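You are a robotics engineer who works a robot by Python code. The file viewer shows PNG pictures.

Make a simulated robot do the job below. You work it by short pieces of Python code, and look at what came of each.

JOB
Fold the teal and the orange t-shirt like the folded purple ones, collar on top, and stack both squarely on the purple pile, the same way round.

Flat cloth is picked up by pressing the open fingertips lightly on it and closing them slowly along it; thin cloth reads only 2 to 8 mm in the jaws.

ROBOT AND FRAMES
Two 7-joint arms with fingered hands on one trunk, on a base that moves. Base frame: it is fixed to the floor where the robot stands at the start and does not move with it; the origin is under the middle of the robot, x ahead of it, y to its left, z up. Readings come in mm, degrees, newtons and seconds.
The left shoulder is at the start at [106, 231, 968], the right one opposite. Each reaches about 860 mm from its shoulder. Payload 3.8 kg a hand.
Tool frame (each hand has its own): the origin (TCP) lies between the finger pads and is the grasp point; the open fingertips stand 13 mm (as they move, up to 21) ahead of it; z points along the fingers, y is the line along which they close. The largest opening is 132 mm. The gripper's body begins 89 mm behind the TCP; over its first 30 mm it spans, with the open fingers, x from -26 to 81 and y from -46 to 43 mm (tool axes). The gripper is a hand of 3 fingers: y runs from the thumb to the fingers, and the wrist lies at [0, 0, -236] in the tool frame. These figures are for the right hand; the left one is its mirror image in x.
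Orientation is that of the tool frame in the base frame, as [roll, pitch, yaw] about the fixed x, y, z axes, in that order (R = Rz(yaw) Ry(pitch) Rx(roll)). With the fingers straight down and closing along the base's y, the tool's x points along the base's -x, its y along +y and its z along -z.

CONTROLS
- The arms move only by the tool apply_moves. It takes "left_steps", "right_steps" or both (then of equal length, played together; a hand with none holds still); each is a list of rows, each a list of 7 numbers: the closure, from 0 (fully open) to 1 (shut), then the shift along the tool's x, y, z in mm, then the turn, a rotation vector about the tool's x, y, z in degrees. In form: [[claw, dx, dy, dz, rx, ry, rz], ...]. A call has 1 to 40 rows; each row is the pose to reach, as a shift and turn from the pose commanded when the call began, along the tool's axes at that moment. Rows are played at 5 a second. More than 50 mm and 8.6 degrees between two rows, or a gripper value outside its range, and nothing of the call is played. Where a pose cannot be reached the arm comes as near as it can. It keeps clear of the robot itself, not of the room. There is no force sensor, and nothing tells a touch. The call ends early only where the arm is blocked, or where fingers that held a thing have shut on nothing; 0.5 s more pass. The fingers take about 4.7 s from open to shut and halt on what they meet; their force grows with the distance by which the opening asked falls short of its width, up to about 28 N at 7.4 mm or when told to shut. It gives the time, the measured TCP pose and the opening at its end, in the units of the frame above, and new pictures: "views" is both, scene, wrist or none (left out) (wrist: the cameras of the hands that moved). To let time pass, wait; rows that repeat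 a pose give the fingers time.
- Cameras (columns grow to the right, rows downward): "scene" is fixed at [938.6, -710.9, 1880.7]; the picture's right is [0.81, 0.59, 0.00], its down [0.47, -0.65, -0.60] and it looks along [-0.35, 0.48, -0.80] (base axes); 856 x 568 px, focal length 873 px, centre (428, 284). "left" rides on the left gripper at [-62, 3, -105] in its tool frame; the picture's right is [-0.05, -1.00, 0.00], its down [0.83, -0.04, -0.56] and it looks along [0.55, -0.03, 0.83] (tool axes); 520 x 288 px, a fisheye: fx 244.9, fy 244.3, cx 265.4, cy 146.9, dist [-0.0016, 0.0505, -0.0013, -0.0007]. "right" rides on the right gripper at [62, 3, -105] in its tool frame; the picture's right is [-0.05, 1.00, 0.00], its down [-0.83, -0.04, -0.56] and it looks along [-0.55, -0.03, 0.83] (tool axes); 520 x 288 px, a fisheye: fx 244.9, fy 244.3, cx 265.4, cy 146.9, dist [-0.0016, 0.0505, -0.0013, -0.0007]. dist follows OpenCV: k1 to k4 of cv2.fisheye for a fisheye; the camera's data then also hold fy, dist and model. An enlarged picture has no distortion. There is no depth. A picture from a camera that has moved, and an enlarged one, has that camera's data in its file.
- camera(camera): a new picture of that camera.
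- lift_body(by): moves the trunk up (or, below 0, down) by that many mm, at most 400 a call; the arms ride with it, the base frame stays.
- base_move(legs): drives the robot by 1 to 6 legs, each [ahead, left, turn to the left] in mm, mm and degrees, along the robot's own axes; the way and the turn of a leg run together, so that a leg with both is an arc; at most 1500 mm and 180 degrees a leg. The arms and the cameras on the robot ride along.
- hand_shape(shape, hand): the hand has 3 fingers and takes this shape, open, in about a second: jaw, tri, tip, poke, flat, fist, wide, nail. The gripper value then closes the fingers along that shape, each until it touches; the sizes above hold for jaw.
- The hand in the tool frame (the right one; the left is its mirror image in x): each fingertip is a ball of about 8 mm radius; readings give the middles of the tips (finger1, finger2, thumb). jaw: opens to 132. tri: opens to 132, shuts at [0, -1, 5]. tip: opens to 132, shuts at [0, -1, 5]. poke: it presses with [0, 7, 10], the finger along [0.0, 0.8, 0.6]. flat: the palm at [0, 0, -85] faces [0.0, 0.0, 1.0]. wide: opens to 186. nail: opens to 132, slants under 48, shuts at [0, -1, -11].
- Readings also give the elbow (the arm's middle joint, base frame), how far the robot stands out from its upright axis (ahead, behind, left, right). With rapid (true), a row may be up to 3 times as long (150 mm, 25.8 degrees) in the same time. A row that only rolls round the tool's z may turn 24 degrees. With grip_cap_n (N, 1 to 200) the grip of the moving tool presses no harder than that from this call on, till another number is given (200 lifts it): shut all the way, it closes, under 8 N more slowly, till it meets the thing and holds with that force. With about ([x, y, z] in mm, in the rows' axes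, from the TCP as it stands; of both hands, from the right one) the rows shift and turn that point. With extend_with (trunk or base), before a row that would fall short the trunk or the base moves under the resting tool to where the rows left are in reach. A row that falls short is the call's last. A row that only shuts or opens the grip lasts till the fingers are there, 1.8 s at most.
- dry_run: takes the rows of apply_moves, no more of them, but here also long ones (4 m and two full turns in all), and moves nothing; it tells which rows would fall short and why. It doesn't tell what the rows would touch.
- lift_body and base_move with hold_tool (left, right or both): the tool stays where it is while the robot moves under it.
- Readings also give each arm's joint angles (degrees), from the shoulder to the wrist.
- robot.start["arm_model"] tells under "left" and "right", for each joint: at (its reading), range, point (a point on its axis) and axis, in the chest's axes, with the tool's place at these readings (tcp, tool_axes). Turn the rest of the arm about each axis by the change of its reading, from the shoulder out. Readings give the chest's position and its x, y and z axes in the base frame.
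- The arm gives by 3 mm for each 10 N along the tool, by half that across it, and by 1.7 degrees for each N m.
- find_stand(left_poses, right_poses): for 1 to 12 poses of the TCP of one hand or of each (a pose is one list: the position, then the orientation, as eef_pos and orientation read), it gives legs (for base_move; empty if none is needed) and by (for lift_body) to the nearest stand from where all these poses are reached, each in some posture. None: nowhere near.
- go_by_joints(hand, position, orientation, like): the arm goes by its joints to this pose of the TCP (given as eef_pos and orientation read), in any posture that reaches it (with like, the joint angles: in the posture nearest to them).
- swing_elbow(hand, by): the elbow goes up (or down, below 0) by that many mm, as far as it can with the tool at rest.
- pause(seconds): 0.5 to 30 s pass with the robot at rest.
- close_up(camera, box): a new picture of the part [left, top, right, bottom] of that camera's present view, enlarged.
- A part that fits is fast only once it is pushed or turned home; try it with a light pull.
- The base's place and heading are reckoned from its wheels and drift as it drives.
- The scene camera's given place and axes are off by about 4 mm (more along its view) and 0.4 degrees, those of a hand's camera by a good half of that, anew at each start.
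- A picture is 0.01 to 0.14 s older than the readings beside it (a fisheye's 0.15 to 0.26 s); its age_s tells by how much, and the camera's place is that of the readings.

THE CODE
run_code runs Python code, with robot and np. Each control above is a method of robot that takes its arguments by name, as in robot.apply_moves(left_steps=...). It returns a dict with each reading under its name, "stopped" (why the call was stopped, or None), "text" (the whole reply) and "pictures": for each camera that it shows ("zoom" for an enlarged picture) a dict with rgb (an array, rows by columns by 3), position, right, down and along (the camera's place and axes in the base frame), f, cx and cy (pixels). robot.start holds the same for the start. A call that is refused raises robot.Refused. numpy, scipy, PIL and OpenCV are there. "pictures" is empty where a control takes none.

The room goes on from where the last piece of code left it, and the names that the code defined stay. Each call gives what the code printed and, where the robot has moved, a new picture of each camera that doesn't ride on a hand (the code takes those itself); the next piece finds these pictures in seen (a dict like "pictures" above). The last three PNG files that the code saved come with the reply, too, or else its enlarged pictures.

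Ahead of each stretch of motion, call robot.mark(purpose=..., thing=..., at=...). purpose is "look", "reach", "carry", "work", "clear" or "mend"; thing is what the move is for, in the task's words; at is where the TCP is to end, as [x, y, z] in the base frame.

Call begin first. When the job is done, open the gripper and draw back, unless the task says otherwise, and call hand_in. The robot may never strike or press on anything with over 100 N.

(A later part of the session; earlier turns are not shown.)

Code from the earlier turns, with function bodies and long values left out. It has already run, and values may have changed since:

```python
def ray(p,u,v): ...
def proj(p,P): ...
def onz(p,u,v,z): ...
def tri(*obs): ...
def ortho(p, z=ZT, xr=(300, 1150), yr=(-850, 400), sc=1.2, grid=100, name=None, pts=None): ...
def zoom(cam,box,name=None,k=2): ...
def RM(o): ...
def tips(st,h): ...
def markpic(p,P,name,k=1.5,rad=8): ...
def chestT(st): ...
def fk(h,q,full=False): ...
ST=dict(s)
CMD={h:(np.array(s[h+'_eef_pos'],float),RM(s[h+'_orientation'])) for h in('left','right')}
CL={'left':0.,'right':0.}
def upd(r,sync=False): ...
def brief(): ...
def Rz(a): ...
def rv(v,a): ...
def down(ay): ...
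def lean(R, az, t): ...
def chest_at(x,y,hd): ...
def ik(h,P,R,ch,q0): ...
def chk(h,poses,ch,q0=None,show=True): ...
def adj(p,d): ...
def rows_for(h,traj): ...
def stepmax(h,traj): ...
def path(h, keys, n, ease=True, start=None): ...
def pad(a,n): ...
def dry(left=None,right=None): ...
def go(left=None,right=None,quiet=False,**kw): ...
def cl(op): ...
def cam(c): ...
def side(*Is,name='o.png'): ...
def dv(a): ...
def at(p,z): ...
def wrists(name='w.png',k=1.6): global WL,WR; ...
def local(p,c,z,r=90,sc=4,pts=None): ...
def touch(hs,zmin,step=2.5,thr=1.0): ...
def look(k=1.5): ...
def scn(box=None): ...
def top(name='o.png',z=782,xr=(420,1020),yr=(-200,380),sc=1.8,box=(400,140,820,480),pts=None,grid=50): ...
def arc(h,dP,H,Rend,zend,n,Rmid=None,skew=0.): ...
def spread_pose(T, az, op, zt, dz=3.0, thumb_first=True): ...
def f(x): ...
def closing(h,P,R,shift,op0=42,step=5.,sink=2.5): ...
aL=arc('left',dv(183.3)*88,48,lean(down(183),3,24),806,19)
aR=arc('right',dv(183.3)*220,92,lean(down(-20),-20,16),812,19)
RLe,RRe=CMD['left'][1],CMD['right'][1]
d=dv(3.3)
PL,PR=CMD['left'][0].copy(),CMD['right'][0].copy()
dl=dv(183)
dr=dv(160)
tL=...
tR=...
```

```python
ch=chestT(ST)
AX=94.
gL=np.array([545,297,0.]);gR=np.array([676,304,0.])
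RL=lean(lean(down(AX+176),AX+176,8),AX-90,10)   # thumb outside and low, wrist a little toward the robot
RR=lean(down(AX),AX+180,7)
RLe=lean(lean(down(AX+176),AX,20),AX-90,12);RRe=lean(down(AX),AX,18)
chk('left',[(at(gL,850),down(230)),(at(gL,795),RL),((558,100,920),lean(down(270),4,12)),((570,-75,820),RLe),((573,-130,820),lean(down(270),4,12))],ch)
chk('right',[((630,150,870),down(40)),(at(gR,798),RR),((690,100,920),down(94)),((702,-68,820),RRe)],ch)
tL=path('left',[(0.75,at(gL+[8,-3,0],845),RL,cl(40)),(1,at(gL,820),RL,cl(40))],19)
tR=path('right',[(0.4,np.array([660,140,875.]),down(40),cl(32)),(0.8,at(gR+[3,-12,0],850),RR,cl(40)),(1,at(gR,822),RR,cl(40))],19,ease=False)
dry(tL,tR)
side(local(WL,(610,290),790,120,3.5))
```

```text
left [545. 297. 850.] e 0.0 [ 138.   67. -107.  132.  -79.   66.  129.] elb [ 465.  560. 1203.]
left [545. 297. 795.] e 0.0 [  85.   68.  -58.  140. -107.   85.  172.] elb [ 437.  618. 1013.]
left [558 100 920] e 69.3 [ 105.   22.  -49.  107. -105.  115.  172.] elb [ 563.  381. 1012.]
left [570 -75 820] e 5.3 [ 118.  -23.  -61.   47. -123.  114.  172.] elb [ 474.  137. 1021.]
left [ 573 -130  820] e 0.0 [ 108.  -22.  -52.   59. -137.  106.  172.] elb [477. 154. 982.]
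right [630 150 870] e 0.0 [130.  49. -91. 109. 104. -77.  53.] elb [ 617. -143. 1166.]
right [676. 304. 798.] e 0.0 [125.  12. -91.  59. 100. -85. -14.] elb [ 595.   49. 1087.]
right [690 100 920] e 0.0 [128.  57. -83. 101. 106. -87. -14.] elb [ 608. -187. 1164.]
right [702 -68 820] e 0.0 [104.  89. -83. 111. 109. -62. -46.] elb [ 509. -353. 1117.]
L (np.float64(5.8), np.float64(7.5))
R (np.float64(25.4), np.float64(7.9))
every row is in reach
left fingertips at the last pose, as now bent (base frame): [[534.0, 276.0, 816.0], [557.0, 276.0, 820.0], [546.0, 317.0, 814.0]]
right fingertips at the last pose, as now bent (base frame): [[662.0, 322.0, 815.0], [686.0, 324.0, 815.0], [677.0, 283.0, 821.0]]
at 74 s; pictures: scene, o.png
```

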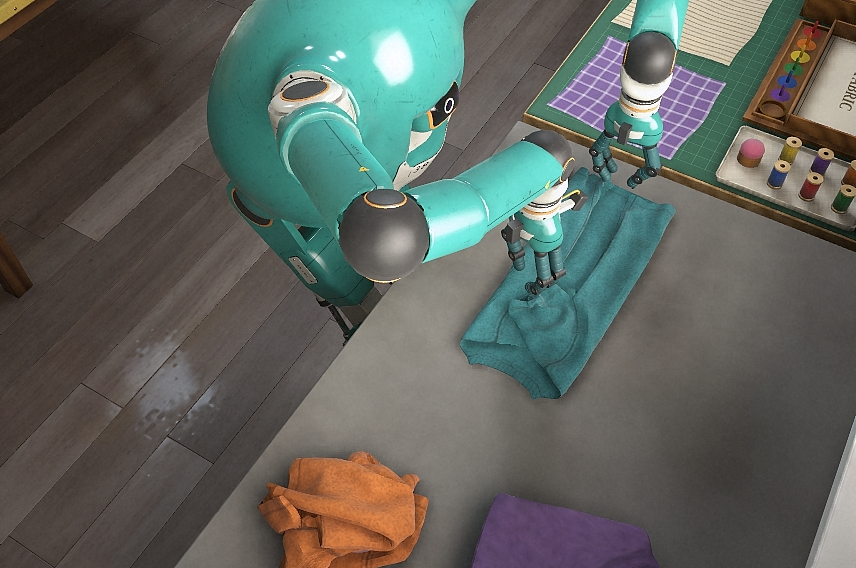

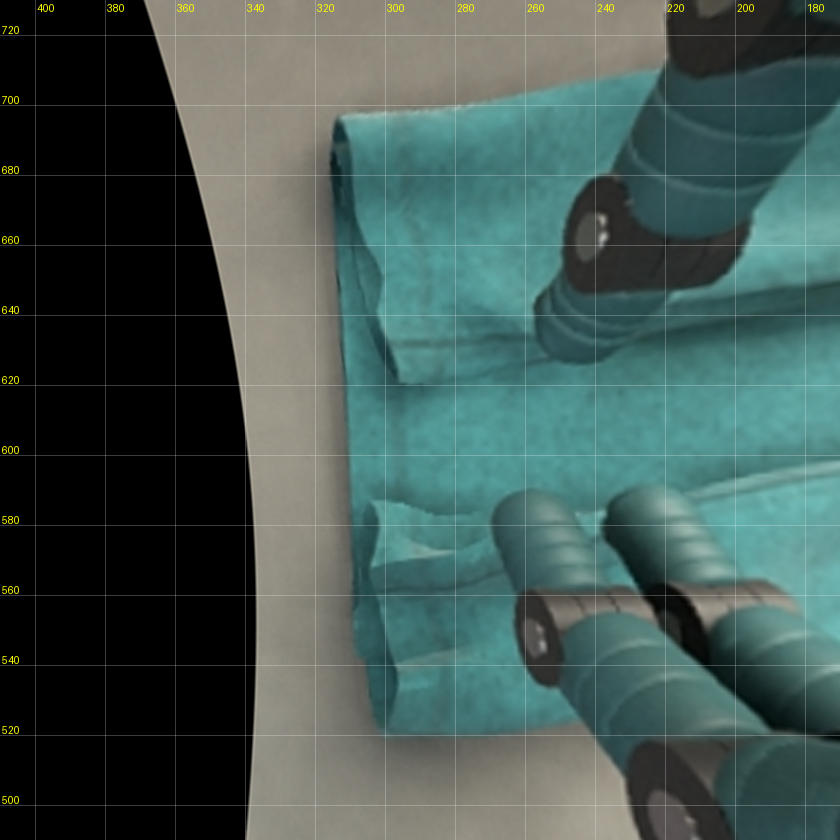

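```python
gL=np.array([545,295,0.]);gR=np.array([679,303,0.])
aLz,aRz=108,99
def ori(az,toward,t,side_az,st): return lean(lean(down(az),toward,t),side_az,st)
RL=ori(aLz,aLz+180,6,aLz-90,12);RR=ori(aRz,aRz+180,6,aRz+90,4)
RLe=ori(aLz,AX,16,aLz-90,12);RRe=ori(aRz,AX,16,aRz+90,4)
chk('left',[(at(gL,850),down(150)),(at(gL,795),RL),((558,100,920),ori(aLz,AX,5,aLz-90,12)),((570,-75,820),RLe),((573,-130,820),ori(aLz,AX,2,aLz-90,12))],ch)
chk('right',[((630,150,870),down(40)),(at(gR,798),RR),((690,100,920),down(94)),((702,-68,820),RRe)],ch)
print('cams',(at(gL,795)+RL@[-72,3,-105]).round(),(at(gR,798)+RR@[72,3,-105]).round())
tL=path('left',[(0.75,at(gL+[8,-3,0],845),RL,cl(40)),(1,at(gL,820),RL,cl(40))],21)
tR=path('right',[(0.4,np.array([670,140,875.]),down(40),cl(32)),(0.8,at(gR+[3,-12,0],850),RR,cl(40)),(1,at(gR,822),RR,cl(40))],21,ease=False)
fL=path('left',[(0.5,np.array([558,100,920.]),ori(aLz,AX,5,aLz-90,12),1),(1,np.array([570,-75,820.]),RLe,1)],12,start=tL[-1])
fR=path('right',[(0.5,np.array([692,108,920.]),ori(aRz,AX,5,aRz+90,4),1),(1,np.array([704,-67,820.]),RRe,1)],12,start=tR[-1])
print(stepmax('left',tL),stepmax('right',tR));dry(tL+fL,tR+fR)
```

```text
left [545. 295. 850.] e 0.0 [ 135.   67. -103.  132.  -80.   68.   50.] elb [ 468.  564. 1193.]
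left [545. 295. 795.] e 0.0 [ 124.   67. -103.  142. -111.   66.   26.] elb [ 475.  577. 1146.]
left [558 100 920] e 0.0 [142.  28. -86. 110. -77.  86.  30.] elb [ 538.  355. 1213.]
left [570 -75 820] e 0.0 [139. -18. -92.  49. -78.  94.  15.] elb [ 473.  132. 1103.]
left [ 573 -130  820] e 0.0 [138. -17. -88.  50. -82.  83.  16.] elb [ 478.  137. 1104.]
right [630 150 870] e 0.0 [130.  49. -91. 109. 104. -77.  53.] elb [ 617. -143. 1166.]
right [679. 303. 798.] e 0.0 [123.  11. -89.  55. 102. -87. -23.] elb [ 594.   51. 1080.]
right [690 100 920] e 0.0 [127.  57. -83. 101. 106. -87. -14.] elb [ 608. -188. 1163.]
right [702 -68 820] e 0.0 [105.  86. -82. 108. 110. -68. -50.] elb [ 522. -343. 1112.]
cams [587. 323. 912.] [613. 307. 907.]
(np.float64(5.3), np.float64(6.0)) (np.float64(22.7), np.float64(7.1))
L (np.float64(40.3), np.float64(6.0))
R (np.float64(40.2), np.float64(7.1))
every row is in reach
left fingertips at the last pose, as now bent (base frame): [[574.0, -52.0, 824.0], [552.0, -59.0, 817.0], [578.0, -93.0, 811.0]]
right fingertips at the last pose, as now bent (base frame): [[689.0, -49.0, 822.0], [712.0, -45.0, 820.0], [706.0, -86.0, 811.0]]
at 74 s; pictures: scene
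```

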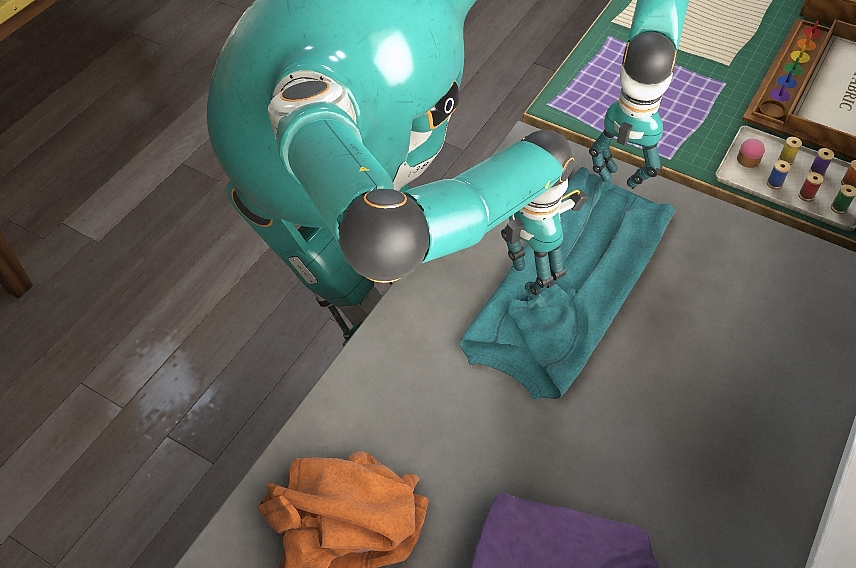

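```python
aLz,aRz=110,101
gL=np.array([546,291,0.]);gR=np.array([681,300,0.])
RL=ori(aLz,aLz+180,4,aLz-90,12);RR=ori(aRz,aRz+180,5,aRz+90,8)
tL=path('left',[(0.75,at(gL+[6,-3,0],845),RL,cl(40)),(1,at(gL,825),RL,cl(40))],20)
tR=path('right',[(0.4,np.array([675,140,875.]),down(40),cl(32)),(0.8,at(gR+[6,-14,0],852),RR,cl(40)),(1,at(gR,828),RR,cl(40))],20,ease=False)
print(stepmax('left',tL),stepmax('right',tR))
robot.mark(purpose='reach',thing='teal t-shirt (hem corners)',at=list(at(gR,801)))
go(tL,tR)
wrists();side(local(WL,gL,786,pts=tips(ST,'left')),local(WR,gR,788,pts=tips(ST,'right')));zoom('scene',[500,60,760,260],'z1.png',1.5)
```

```text
(np.float64(4.9), np.float64(6.1)) (np.float64(22.6), np.float64(7.7))
left [545.8, 290.8, 824.7] err [-0.2 -0.2 -0.3] ori [-175.9, 12.0, -159.9] open 37.7 q [143.2, 62.9, -116.5, 141.6, -101.5, 58.2, 29.7] tips [[-11.9, 27.6, 5.8], [12.7, 28.2, 5.2], [-0.2, -28.5, 5.2]]
right [680.3, 300.2, 828.1] err [-0.7  0.2  0.1] ori [-175.0, -8.0, -169.0] open 37.0 q [126.3, 11.6, -89.0, 50.9, 108.3, -90.2, -29.0] tips [[11.0, 26.1, 6.2], [-11.8, 28.2, 4.7], [-0.1, -28.4, 4.7]]
t 78.7 stopped None base [189.3, 119.5, 7.8] chest [230.9, 123.3, 1061.9] [0.875, 0.1211, -0.4688]
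at 79 s; pictures: scene, w.png, o.png, z1.png
```

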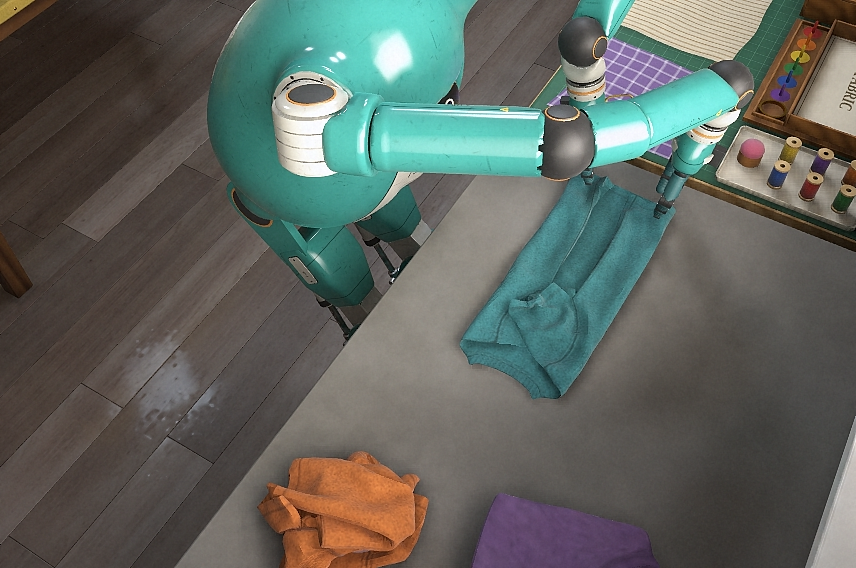

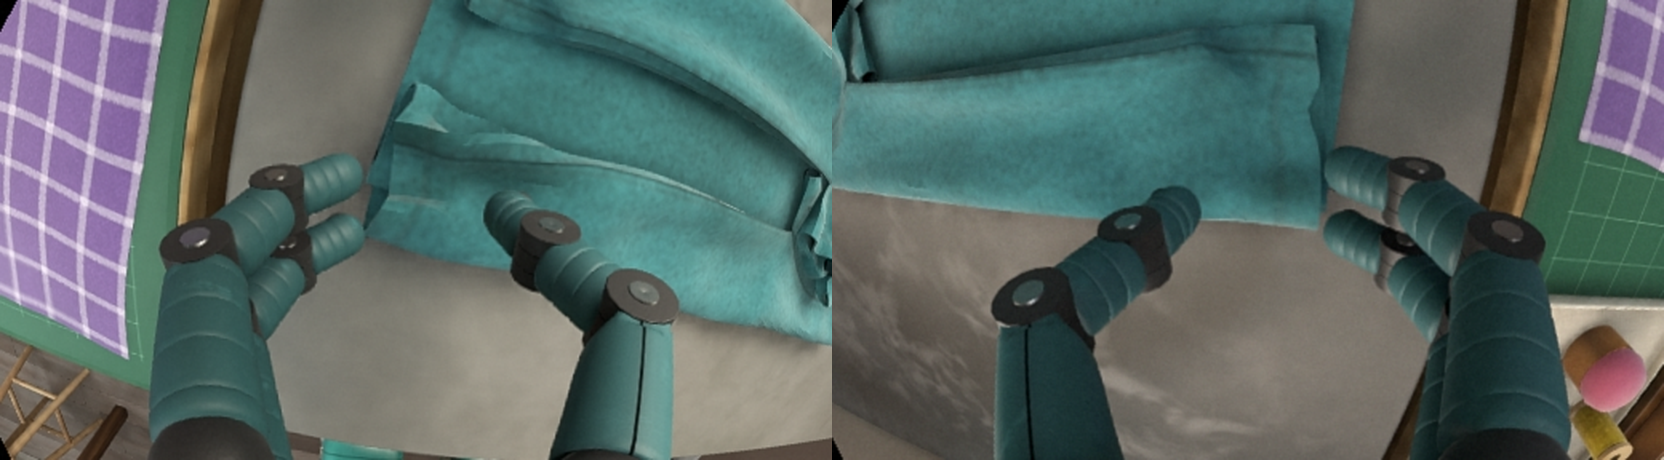

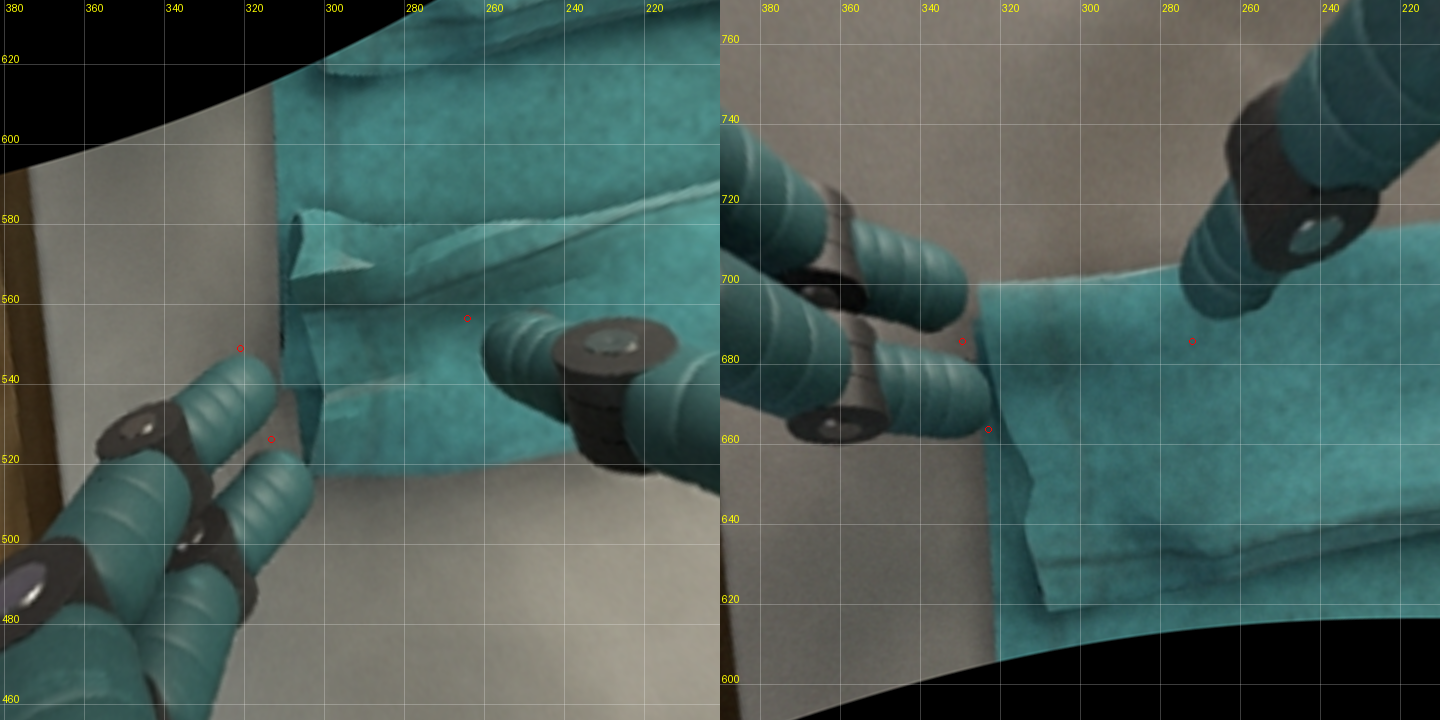

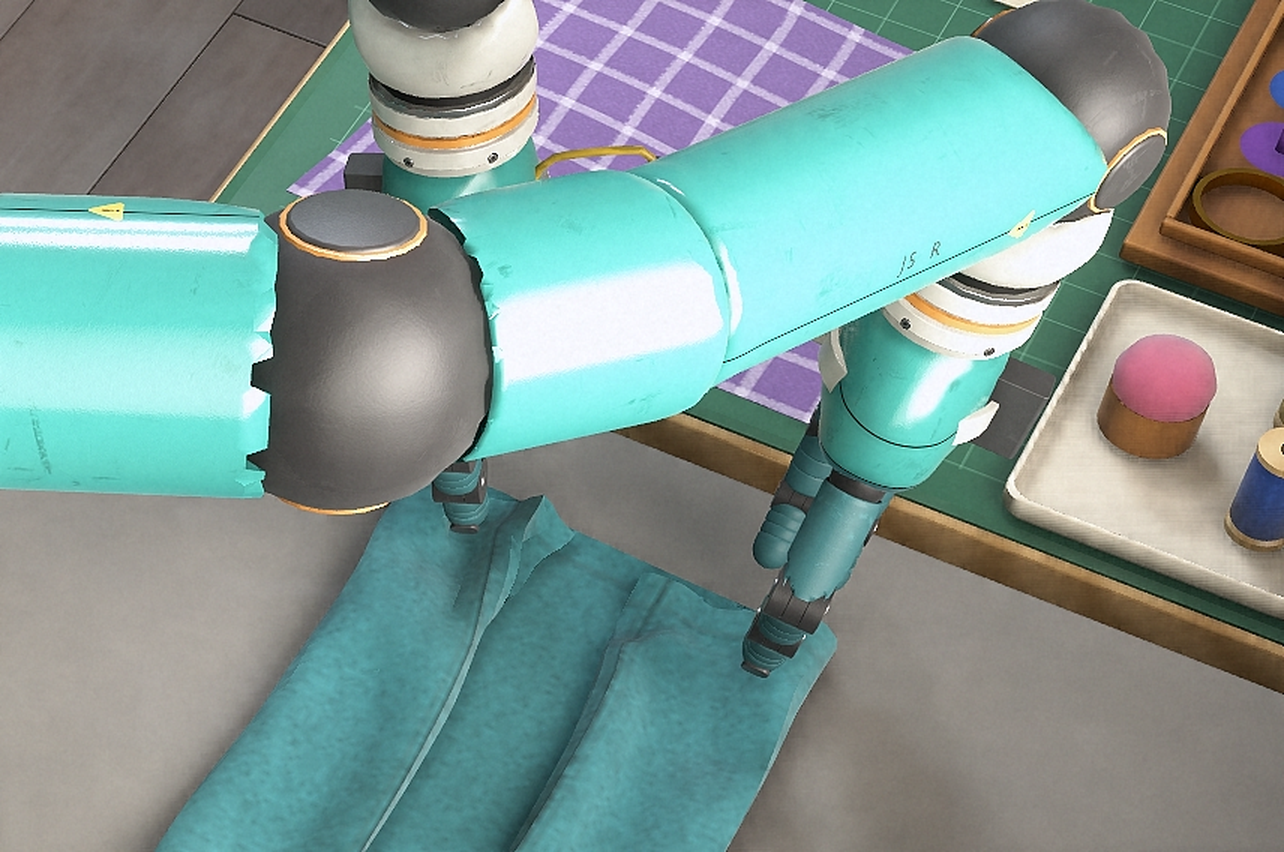

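```python
gL=gL+[0,4,0];gR=gR+[-1,10,0]
go(path('left',[(0.5,at(gL,812),RL,cl(38)),(1,at(gL,795.5),RL,cl(38))],5),path('right',[(0.5,at(gR,816),RR,cl(38)),(1,at(gR,799.5),RR,cl(38))],5))
wrists()
```

```text
left [545.7, 295.0, 797.8] err [-0.3  0.   2.3] ori [-176.2, 12.1, -160.0] open 37.5 q [138.5, 61.5, -117.7, 141.1, -107.9, 57.9, 32.4] tips [[-11.9, 27.6, 5.8], [11.7, 27.1, 4.7], [-0.2, -28.5, 5.2]]
right [679.5, 310.1, 801.4] err [-0.5  0.1  1.9] ori [-175.2, -7.8, -168.9] open 37.2 q [123.9, 8.2, -89.4, 46.6, 106.6, -88.8, -30.4] tips [[11.0, 26.1, 6.2], [-12.7, 26.7, 5.7], [0.3, -29.7, 4.2]]
t 80.2 stopped None base [189.3, 119.5, 7.8] chest [230.6, 123.0, 1061.9] [0.8753, 0.1213, -0.4681]
at 80 s; pictures: scene, w.png
```

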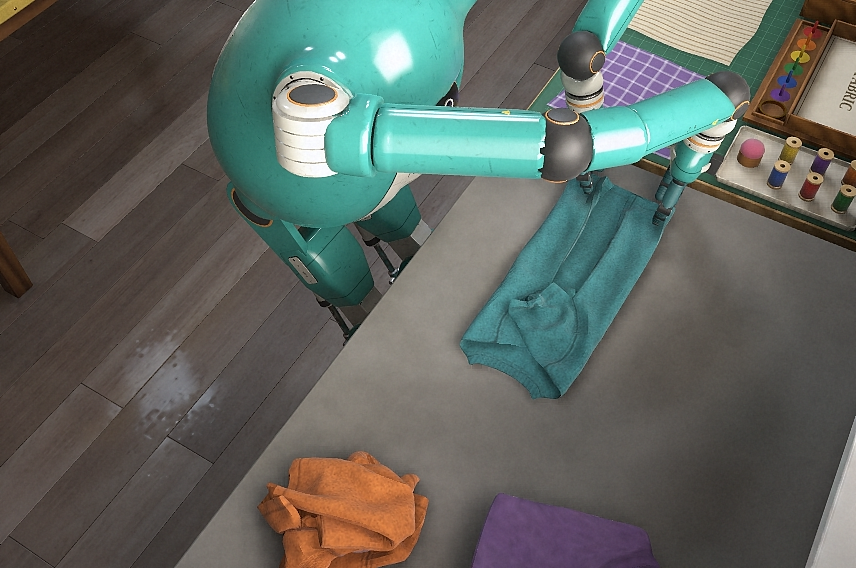

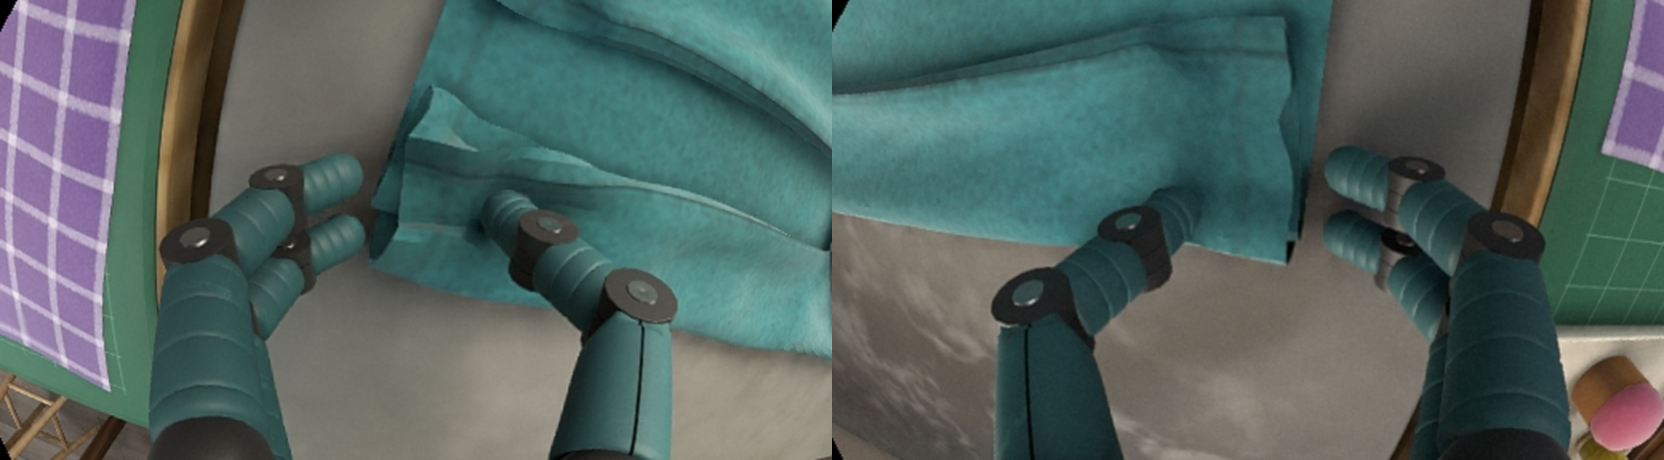

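```python
print(ST['clock'],CL,[CMD[h][0].round(1) for h in CMD])
go(closing('left',at(gL,795.3),RL,dv(aLz+180)*15,38,sink=2),closing('right',at(gR,799),RR,dv(aRz+180)*15,38,sink=2))
look();p=top(xr=(400,900))
```

```text
80.2 {'left': np.float64(0.7121212121212122), 'right': np.float64(0.7121212121212122)} [array([546. , 295. , 795.5]), array([680. , 310. , 799.5])]
left [550.7, 281.2, 794.8] err [-0.4  0.3  1.5] ori [-176.0, 12.0, -159.9] open 4.3 q [138.3, 58.2, -117.1, 139.2, -107.5, 57.4, 34.1] tips [[-11.9, 0.8, 1.0], [10.9, 8.0, 3.6], [-0.5, 0.1, -0.5]]
right [682.2, 295.7, 799.0] err [-0.7  0.4  2. ] ori [-175.2, -8.0, -169.0] open 4.6 q [123.1, 11.4, -89.4, 51.2, 106.0, -88.1, -29.2] tips [[12.2, 6.1, 2.8], [-12.2, 6.4, 3.6], [0.3, -4.1, 1.2]]
t 82.5 stopped None base [189.3, 119.5, 7.8] chest [230.6, 123.3, 1062.8] [0.8757, 0.1212, -0.4673]
at 82 s; pictures: scene, w.png, o.png
```

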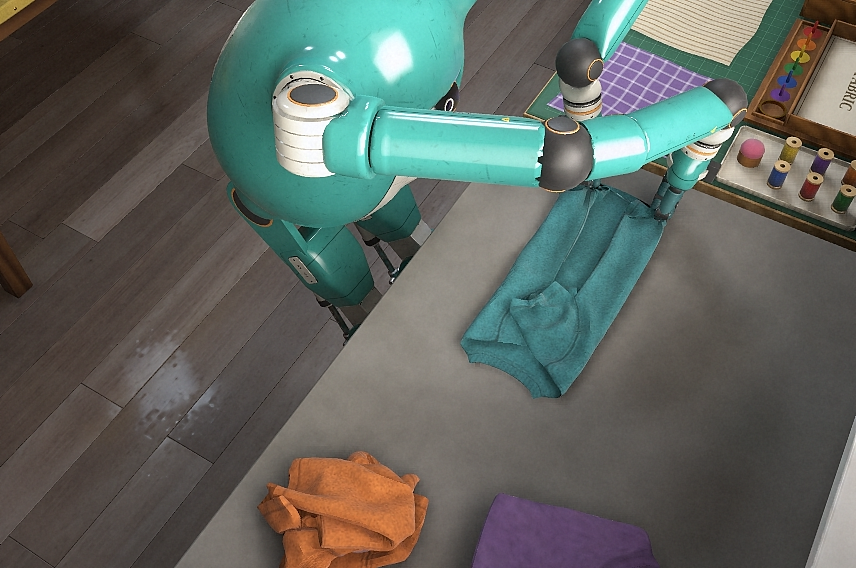

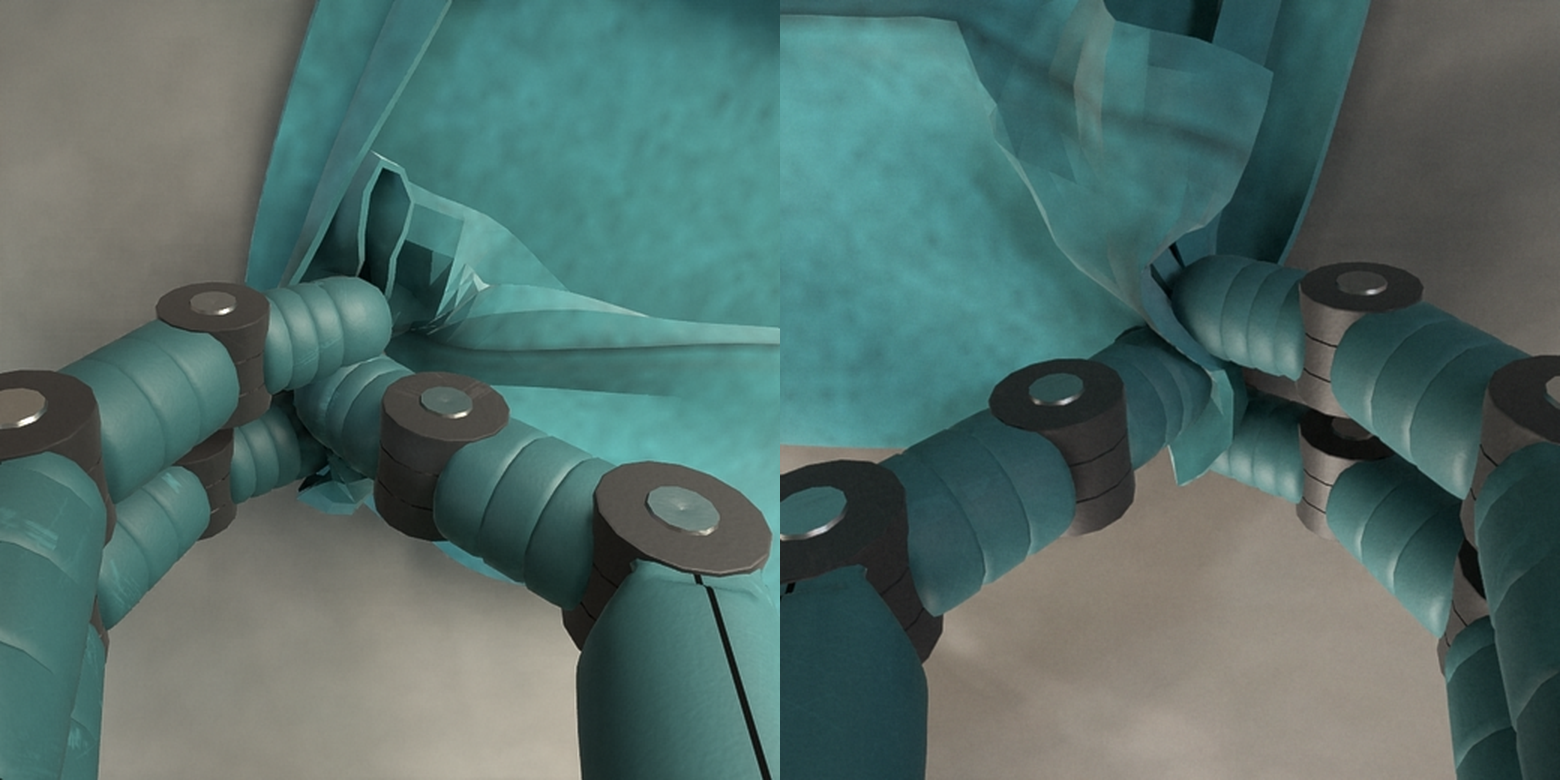

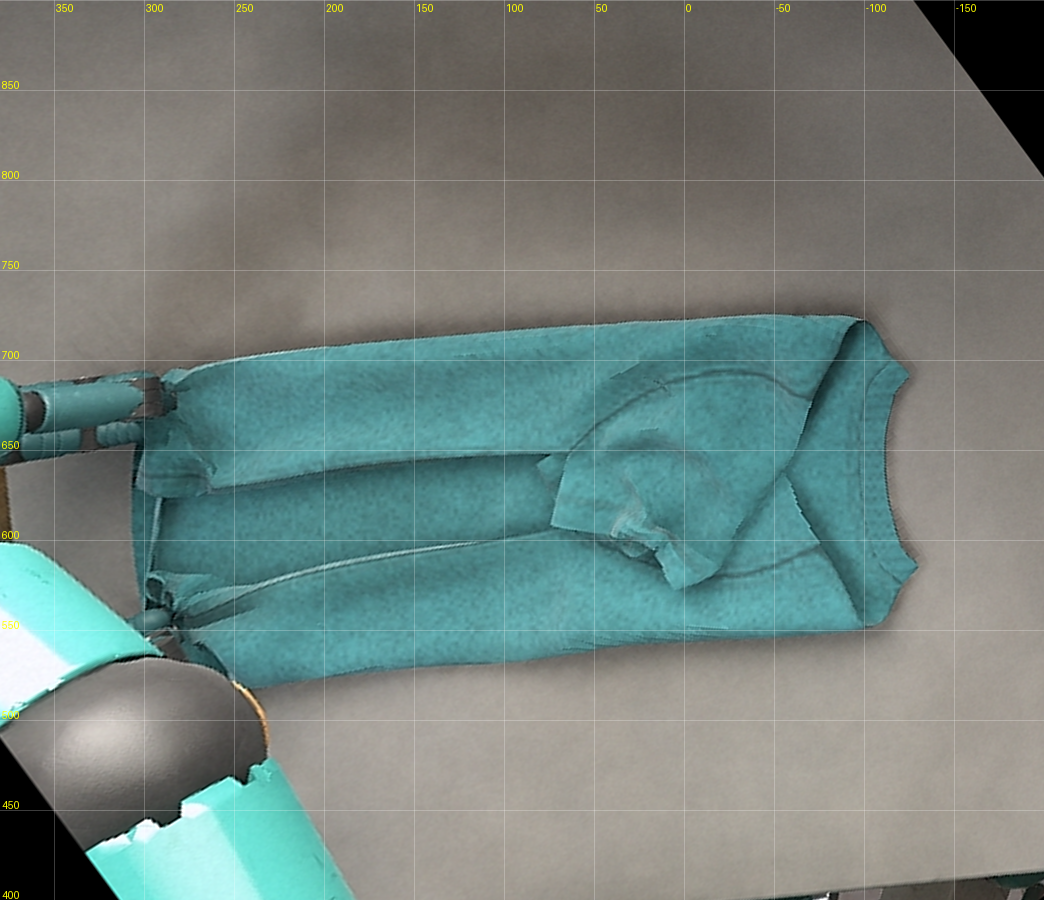

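```python
RLe=ori(aLz,AX,16,aLz-90,12);RRe=ori(aRz,AX,16,aRz+90,6)
aL=arc('left',dv(AX+180)*358,118,RLe,820,26)
aR=arc('right',dv(AX+180)*362,118,RRe,822,26)
dry(aL,aR)
robot.mark(purpose='work',thing='teal t-shirt (fold in half)',at=list(aR[-1][0]))
go(aL[:5],aR[:5])
look();zoom('scene',[500,110,730,300],'z1.png',1.5)
```

```text
L (np.float64(23.6), np.float64(0.9))
R (np.float64(23.9), np.float64(1.0))
every row is in reach
left fingertips at the last pose, as now bent (base frame): [[586.0, -71.0, 823.0], [562.0, -72.0, 816.0], [575.0, -77.0, 821.0]]
right fingertips at the last pose, as now bent (base frame): [[695.0, -62.0, 822.0], [718.0, -56.0, 820.0], [708.0, -70.0, 820.0]]
left [552.6, 251.4, 852.8] err [-0.6 -0.4  0.5] ori [-179.0, 12.6, -159.9] open 3.1 q [147.0, 54.1, -111.1, 136.3, -91.0, 61.7, 30.7] tips [[-12.2, -0.2, 1.6], [12.4, 7.8, 3.6], [-0.1, 1.3, -2.0]]
right [683.9, 265.7, 856.1] err [-1.  -0.1  0.3] ori [-178.1, -7.2, -168.9] open 1.8 q [126.8, 22.7, -87.2, 65.3, 108.9, -88.0, -25.2] tips [[12.0, 7.0, 4.0], [-11.6, 7.4, 4.0], [0.3, -4.1, 1.2]]
t 84.0 stopped None base [189.3, 119.4, 7.8] chest [230.9, 123.3, 1063.3] [0.8759, 0.1213, -0.4669]
at 84 s; pictures: scene, w.png, z1.png
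```

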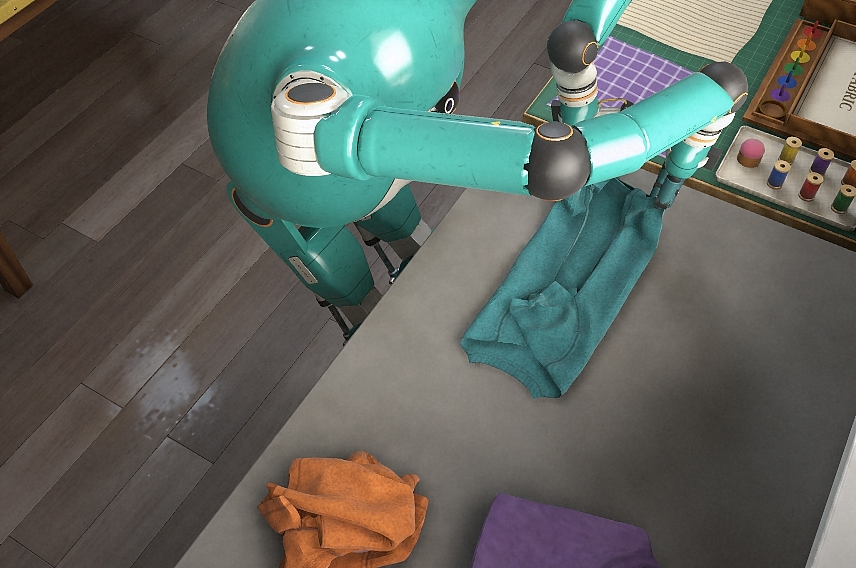

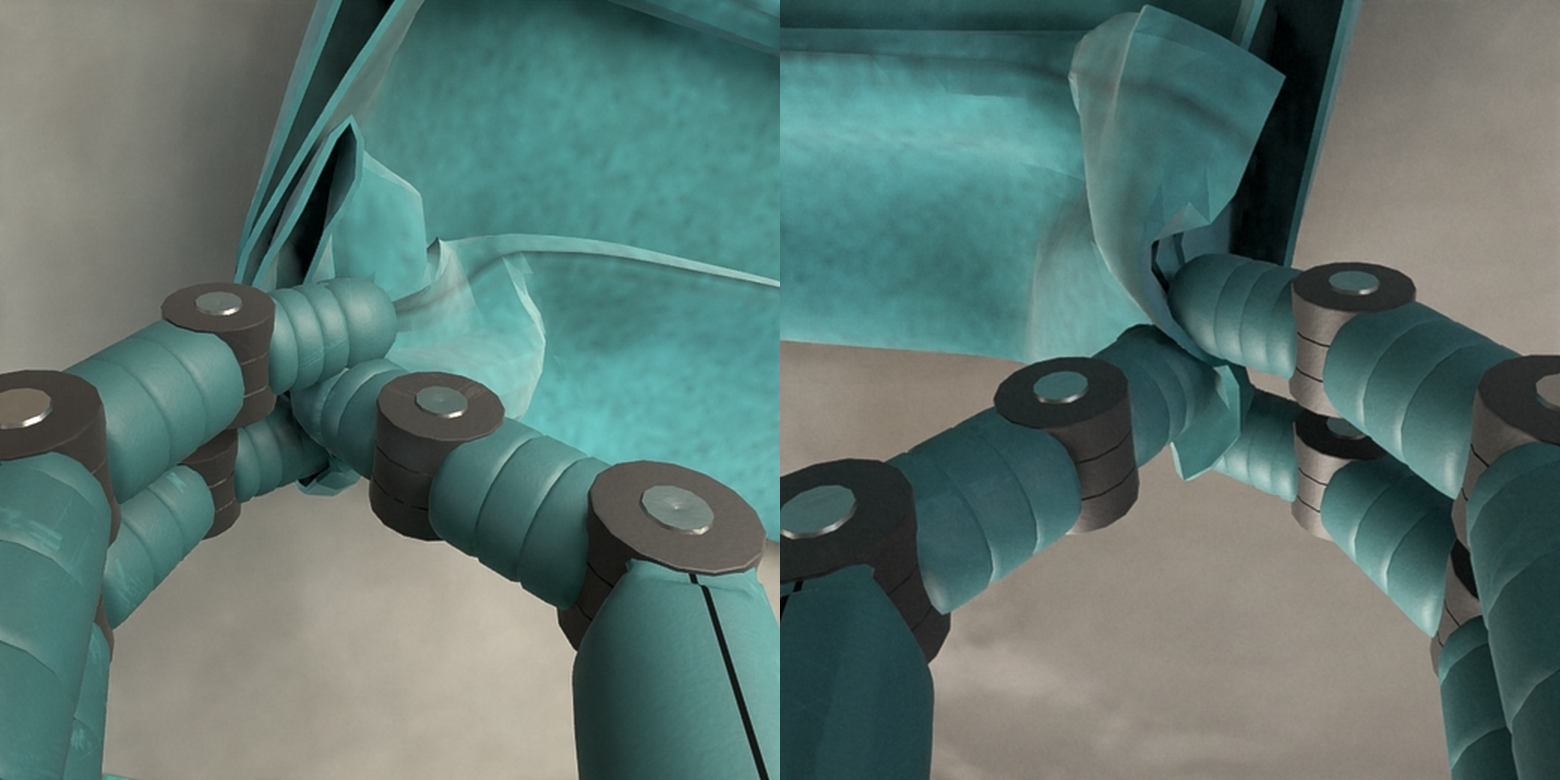

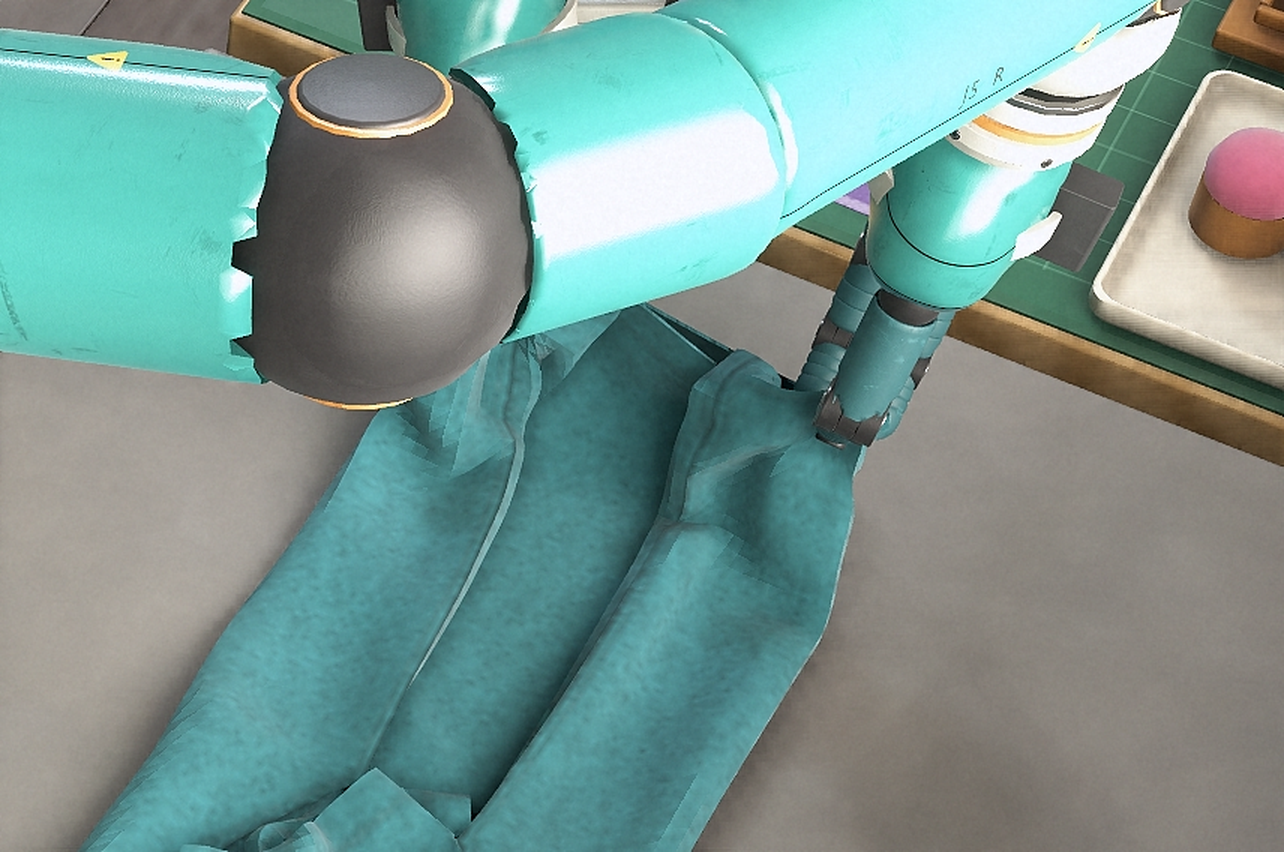

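```python
go(aL[5:22],aR[5:22])
wrists();zoom('scene',[420,200,720,430],'z1.png',1.5);p=top(xr=(400,900))
```

```text
left [574.2, -56.7, 859.3] err [-0.5 -0.1 -0.2] ori [167.1, 16.0, -160.3] open 3.1 q [148.5, -10.0, -97.0, 60.2, -67.3, 87.9, 18.3] tips [[-12.2, -0.2, 1.6], [12.4, 7.8, 3.6], [-0.1, 1.3, -2.0]]
right [706.8, -46.1, 862.1] err [ 0.1 -0.1  0.4] ori [166.6, -4.5, -169.1] open 0.0 q [112.2, 82.3, -82.7, 104.8, 112.4, -76.3, -47.9] tips [[12.0, 7.0, 4.0], [-11.6, 7.4, 4.0], [0.6, -4.1, 1.9]]
t 88.0 stopped None base [189.3, 119.4, 7.8] chest [231.0, 123.2, 1062.8] [0.8756, 0.1213, -0.4676]
at 90 s; pictures: scene, w.png, z1.png, o.png
```

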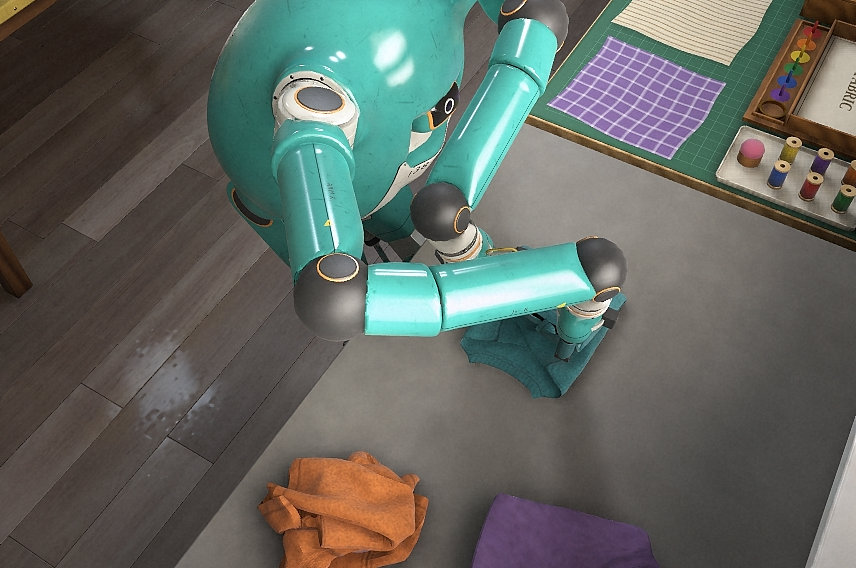

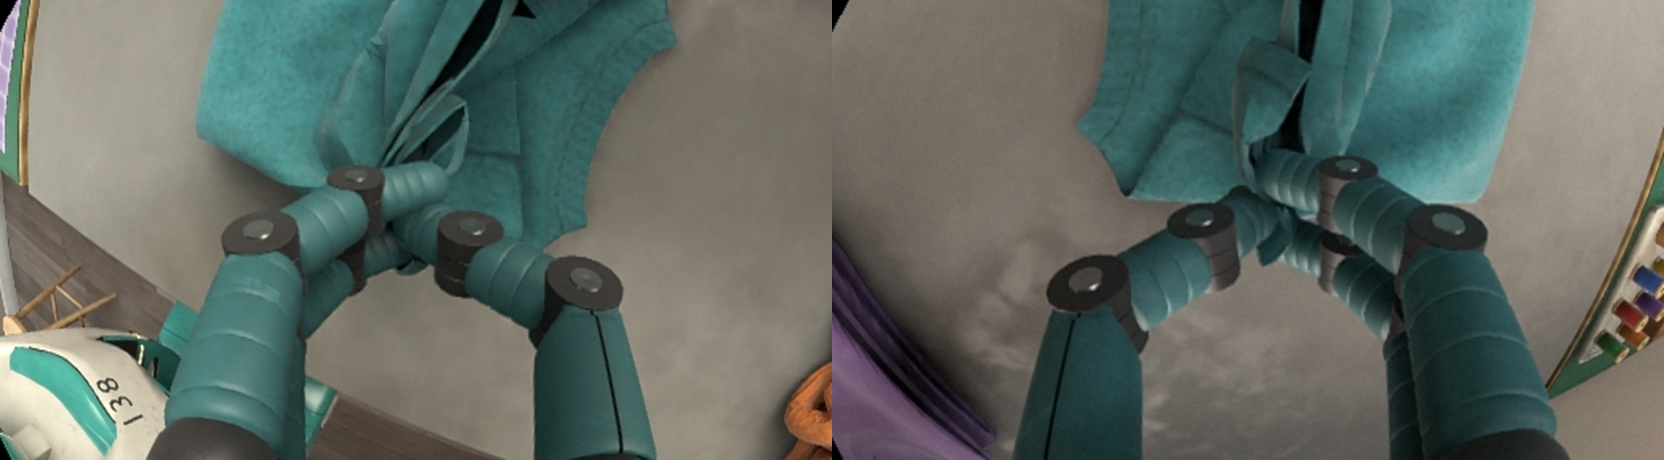

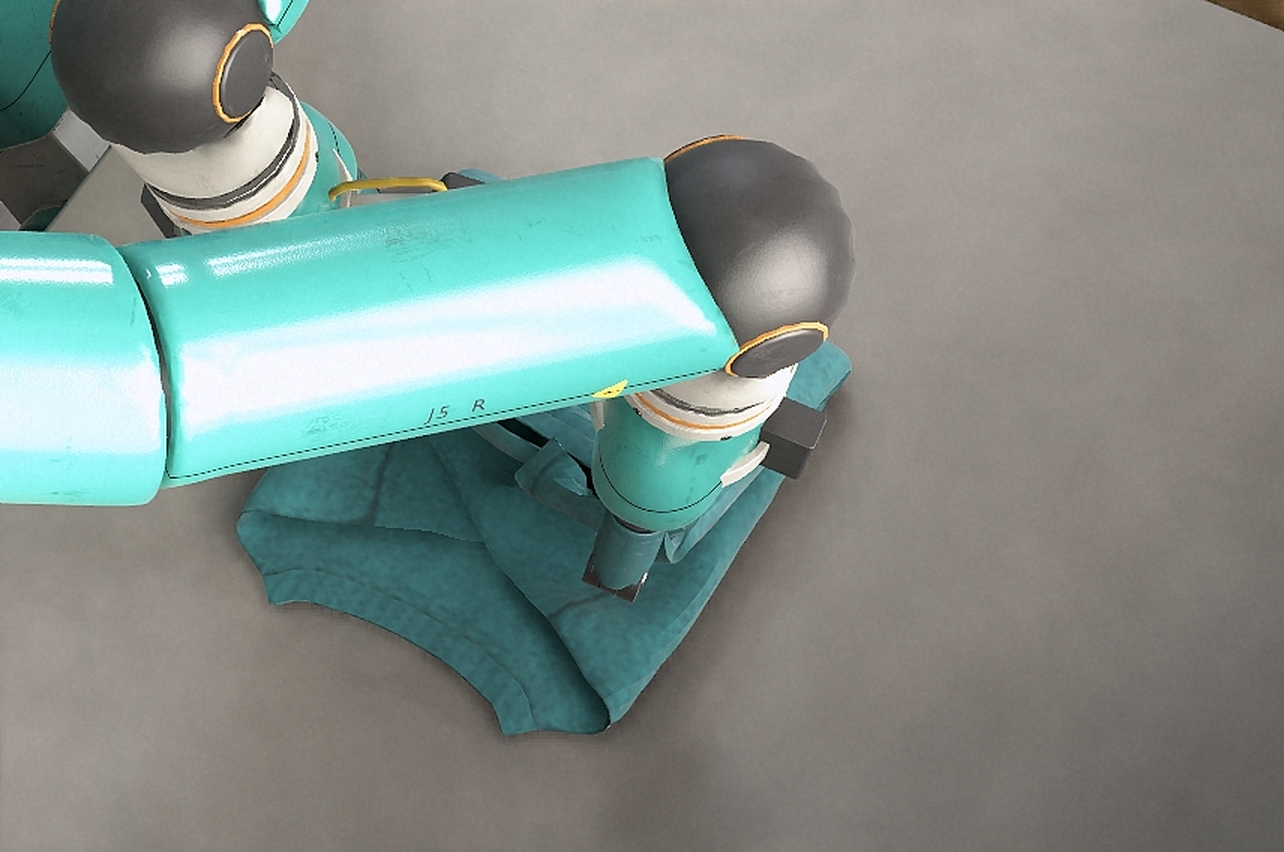

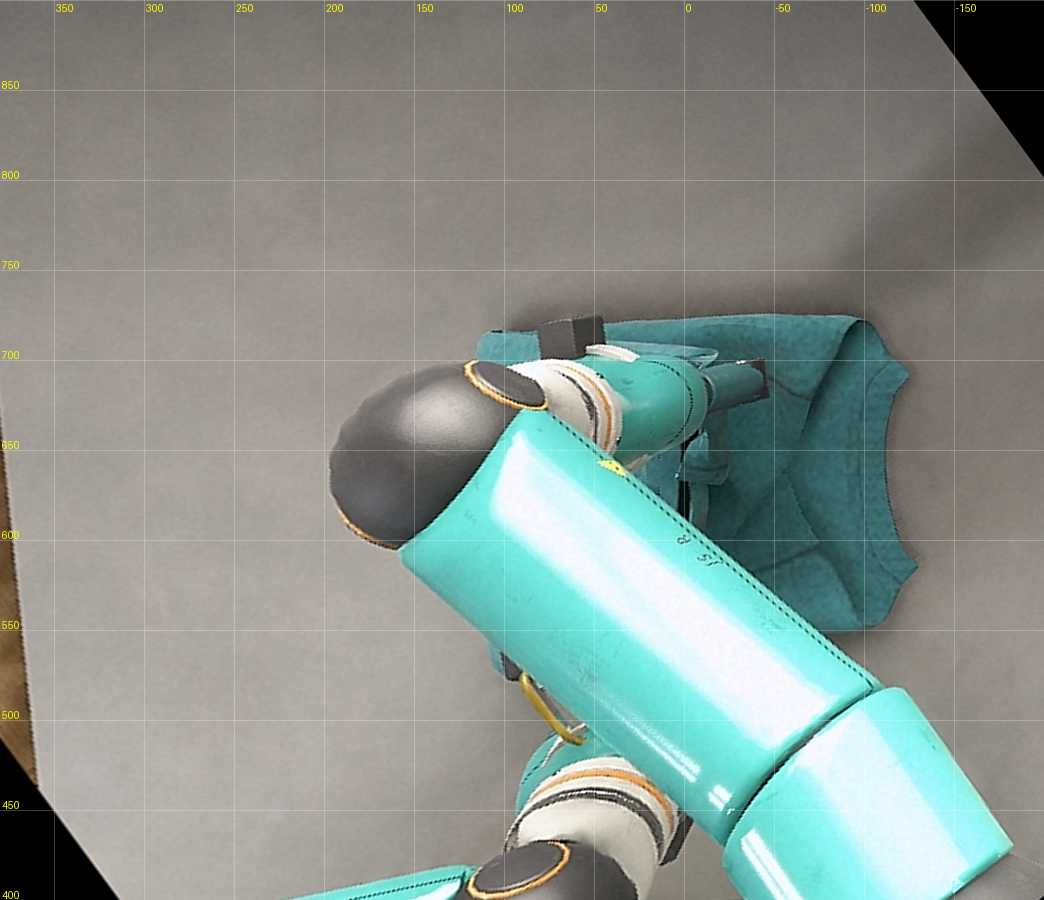

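```python
d=dv(AX+180)
PL,PR=aL[-1][0],aR[-1][0]
tL=path('left',[(0.35,at(PL+d*14,818),ori(aLz,AX,6,aLz-90,12),cl(22)),(0.72,at(PL+d*52,816),ori(aLz,AX,0,aLz-90,12),cl(22)),(1,at(PL+d*48,866),ori(aLz,AX,0,aLz-90,12),cl(24))],15,ease=False,start=aL[-1])
tR=path('right',[(0.35,at(PR+d*14,821),ori(aRz,AX,6,aRz+90,6),cl(22)),(0.72,at(PR+d*52,819),ori(aRz,AX,0,aRz+90,6),cl(22)),(1,at(PR+d*48,869),ori(aRz,AX,0,aRz+90,6),cl(24))],15,ease=False,start=aR[-1])
go(aL[22:],aR[22:],quiet=True)
robot.mark(purpose='clear',thing='teal t-shirt (hem)',at=list(tR[-1][0]))
go(tL,tR)
wrists();zoom('scene',[420,200,720,430],'z1.png',1.5);p=top(xr=(400,900))
```

```text
left [578.6, -124.2, 866.8] err [-0.9 -0.1  0.8] ori [179.9, 12.0, -160.0] open 23.0 q [148.0, -12.3, -93.5, 54.5, -69.0, 78.6, 16.0] tips [[-11.4, 19.2, 4.7], [11.1, 18.7, 4.0], [0.3, -21.6, 3.4]]
right [711.1, -114.1, 869.6] err [-0.4 -0.4  0.6] ori [180.0, -5.8, -168.8] open 24.1 q [114.2, 84.3, -84.1, 104.6, 104.6, -87.1, -48.7] tips [[11.6, 19.7, 5.0], [-11.9, 20.1, 4.2], [0.7, -20.9, 4.4]]
t 94.4 stopped None base [189.3, 119.5, 7.8] chest [230.6, 123.1, 1064.3] [0.8767, 0.1214, -0.4654]
at 94 s; pictures: scene, w.png, z1.png, o.png
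```

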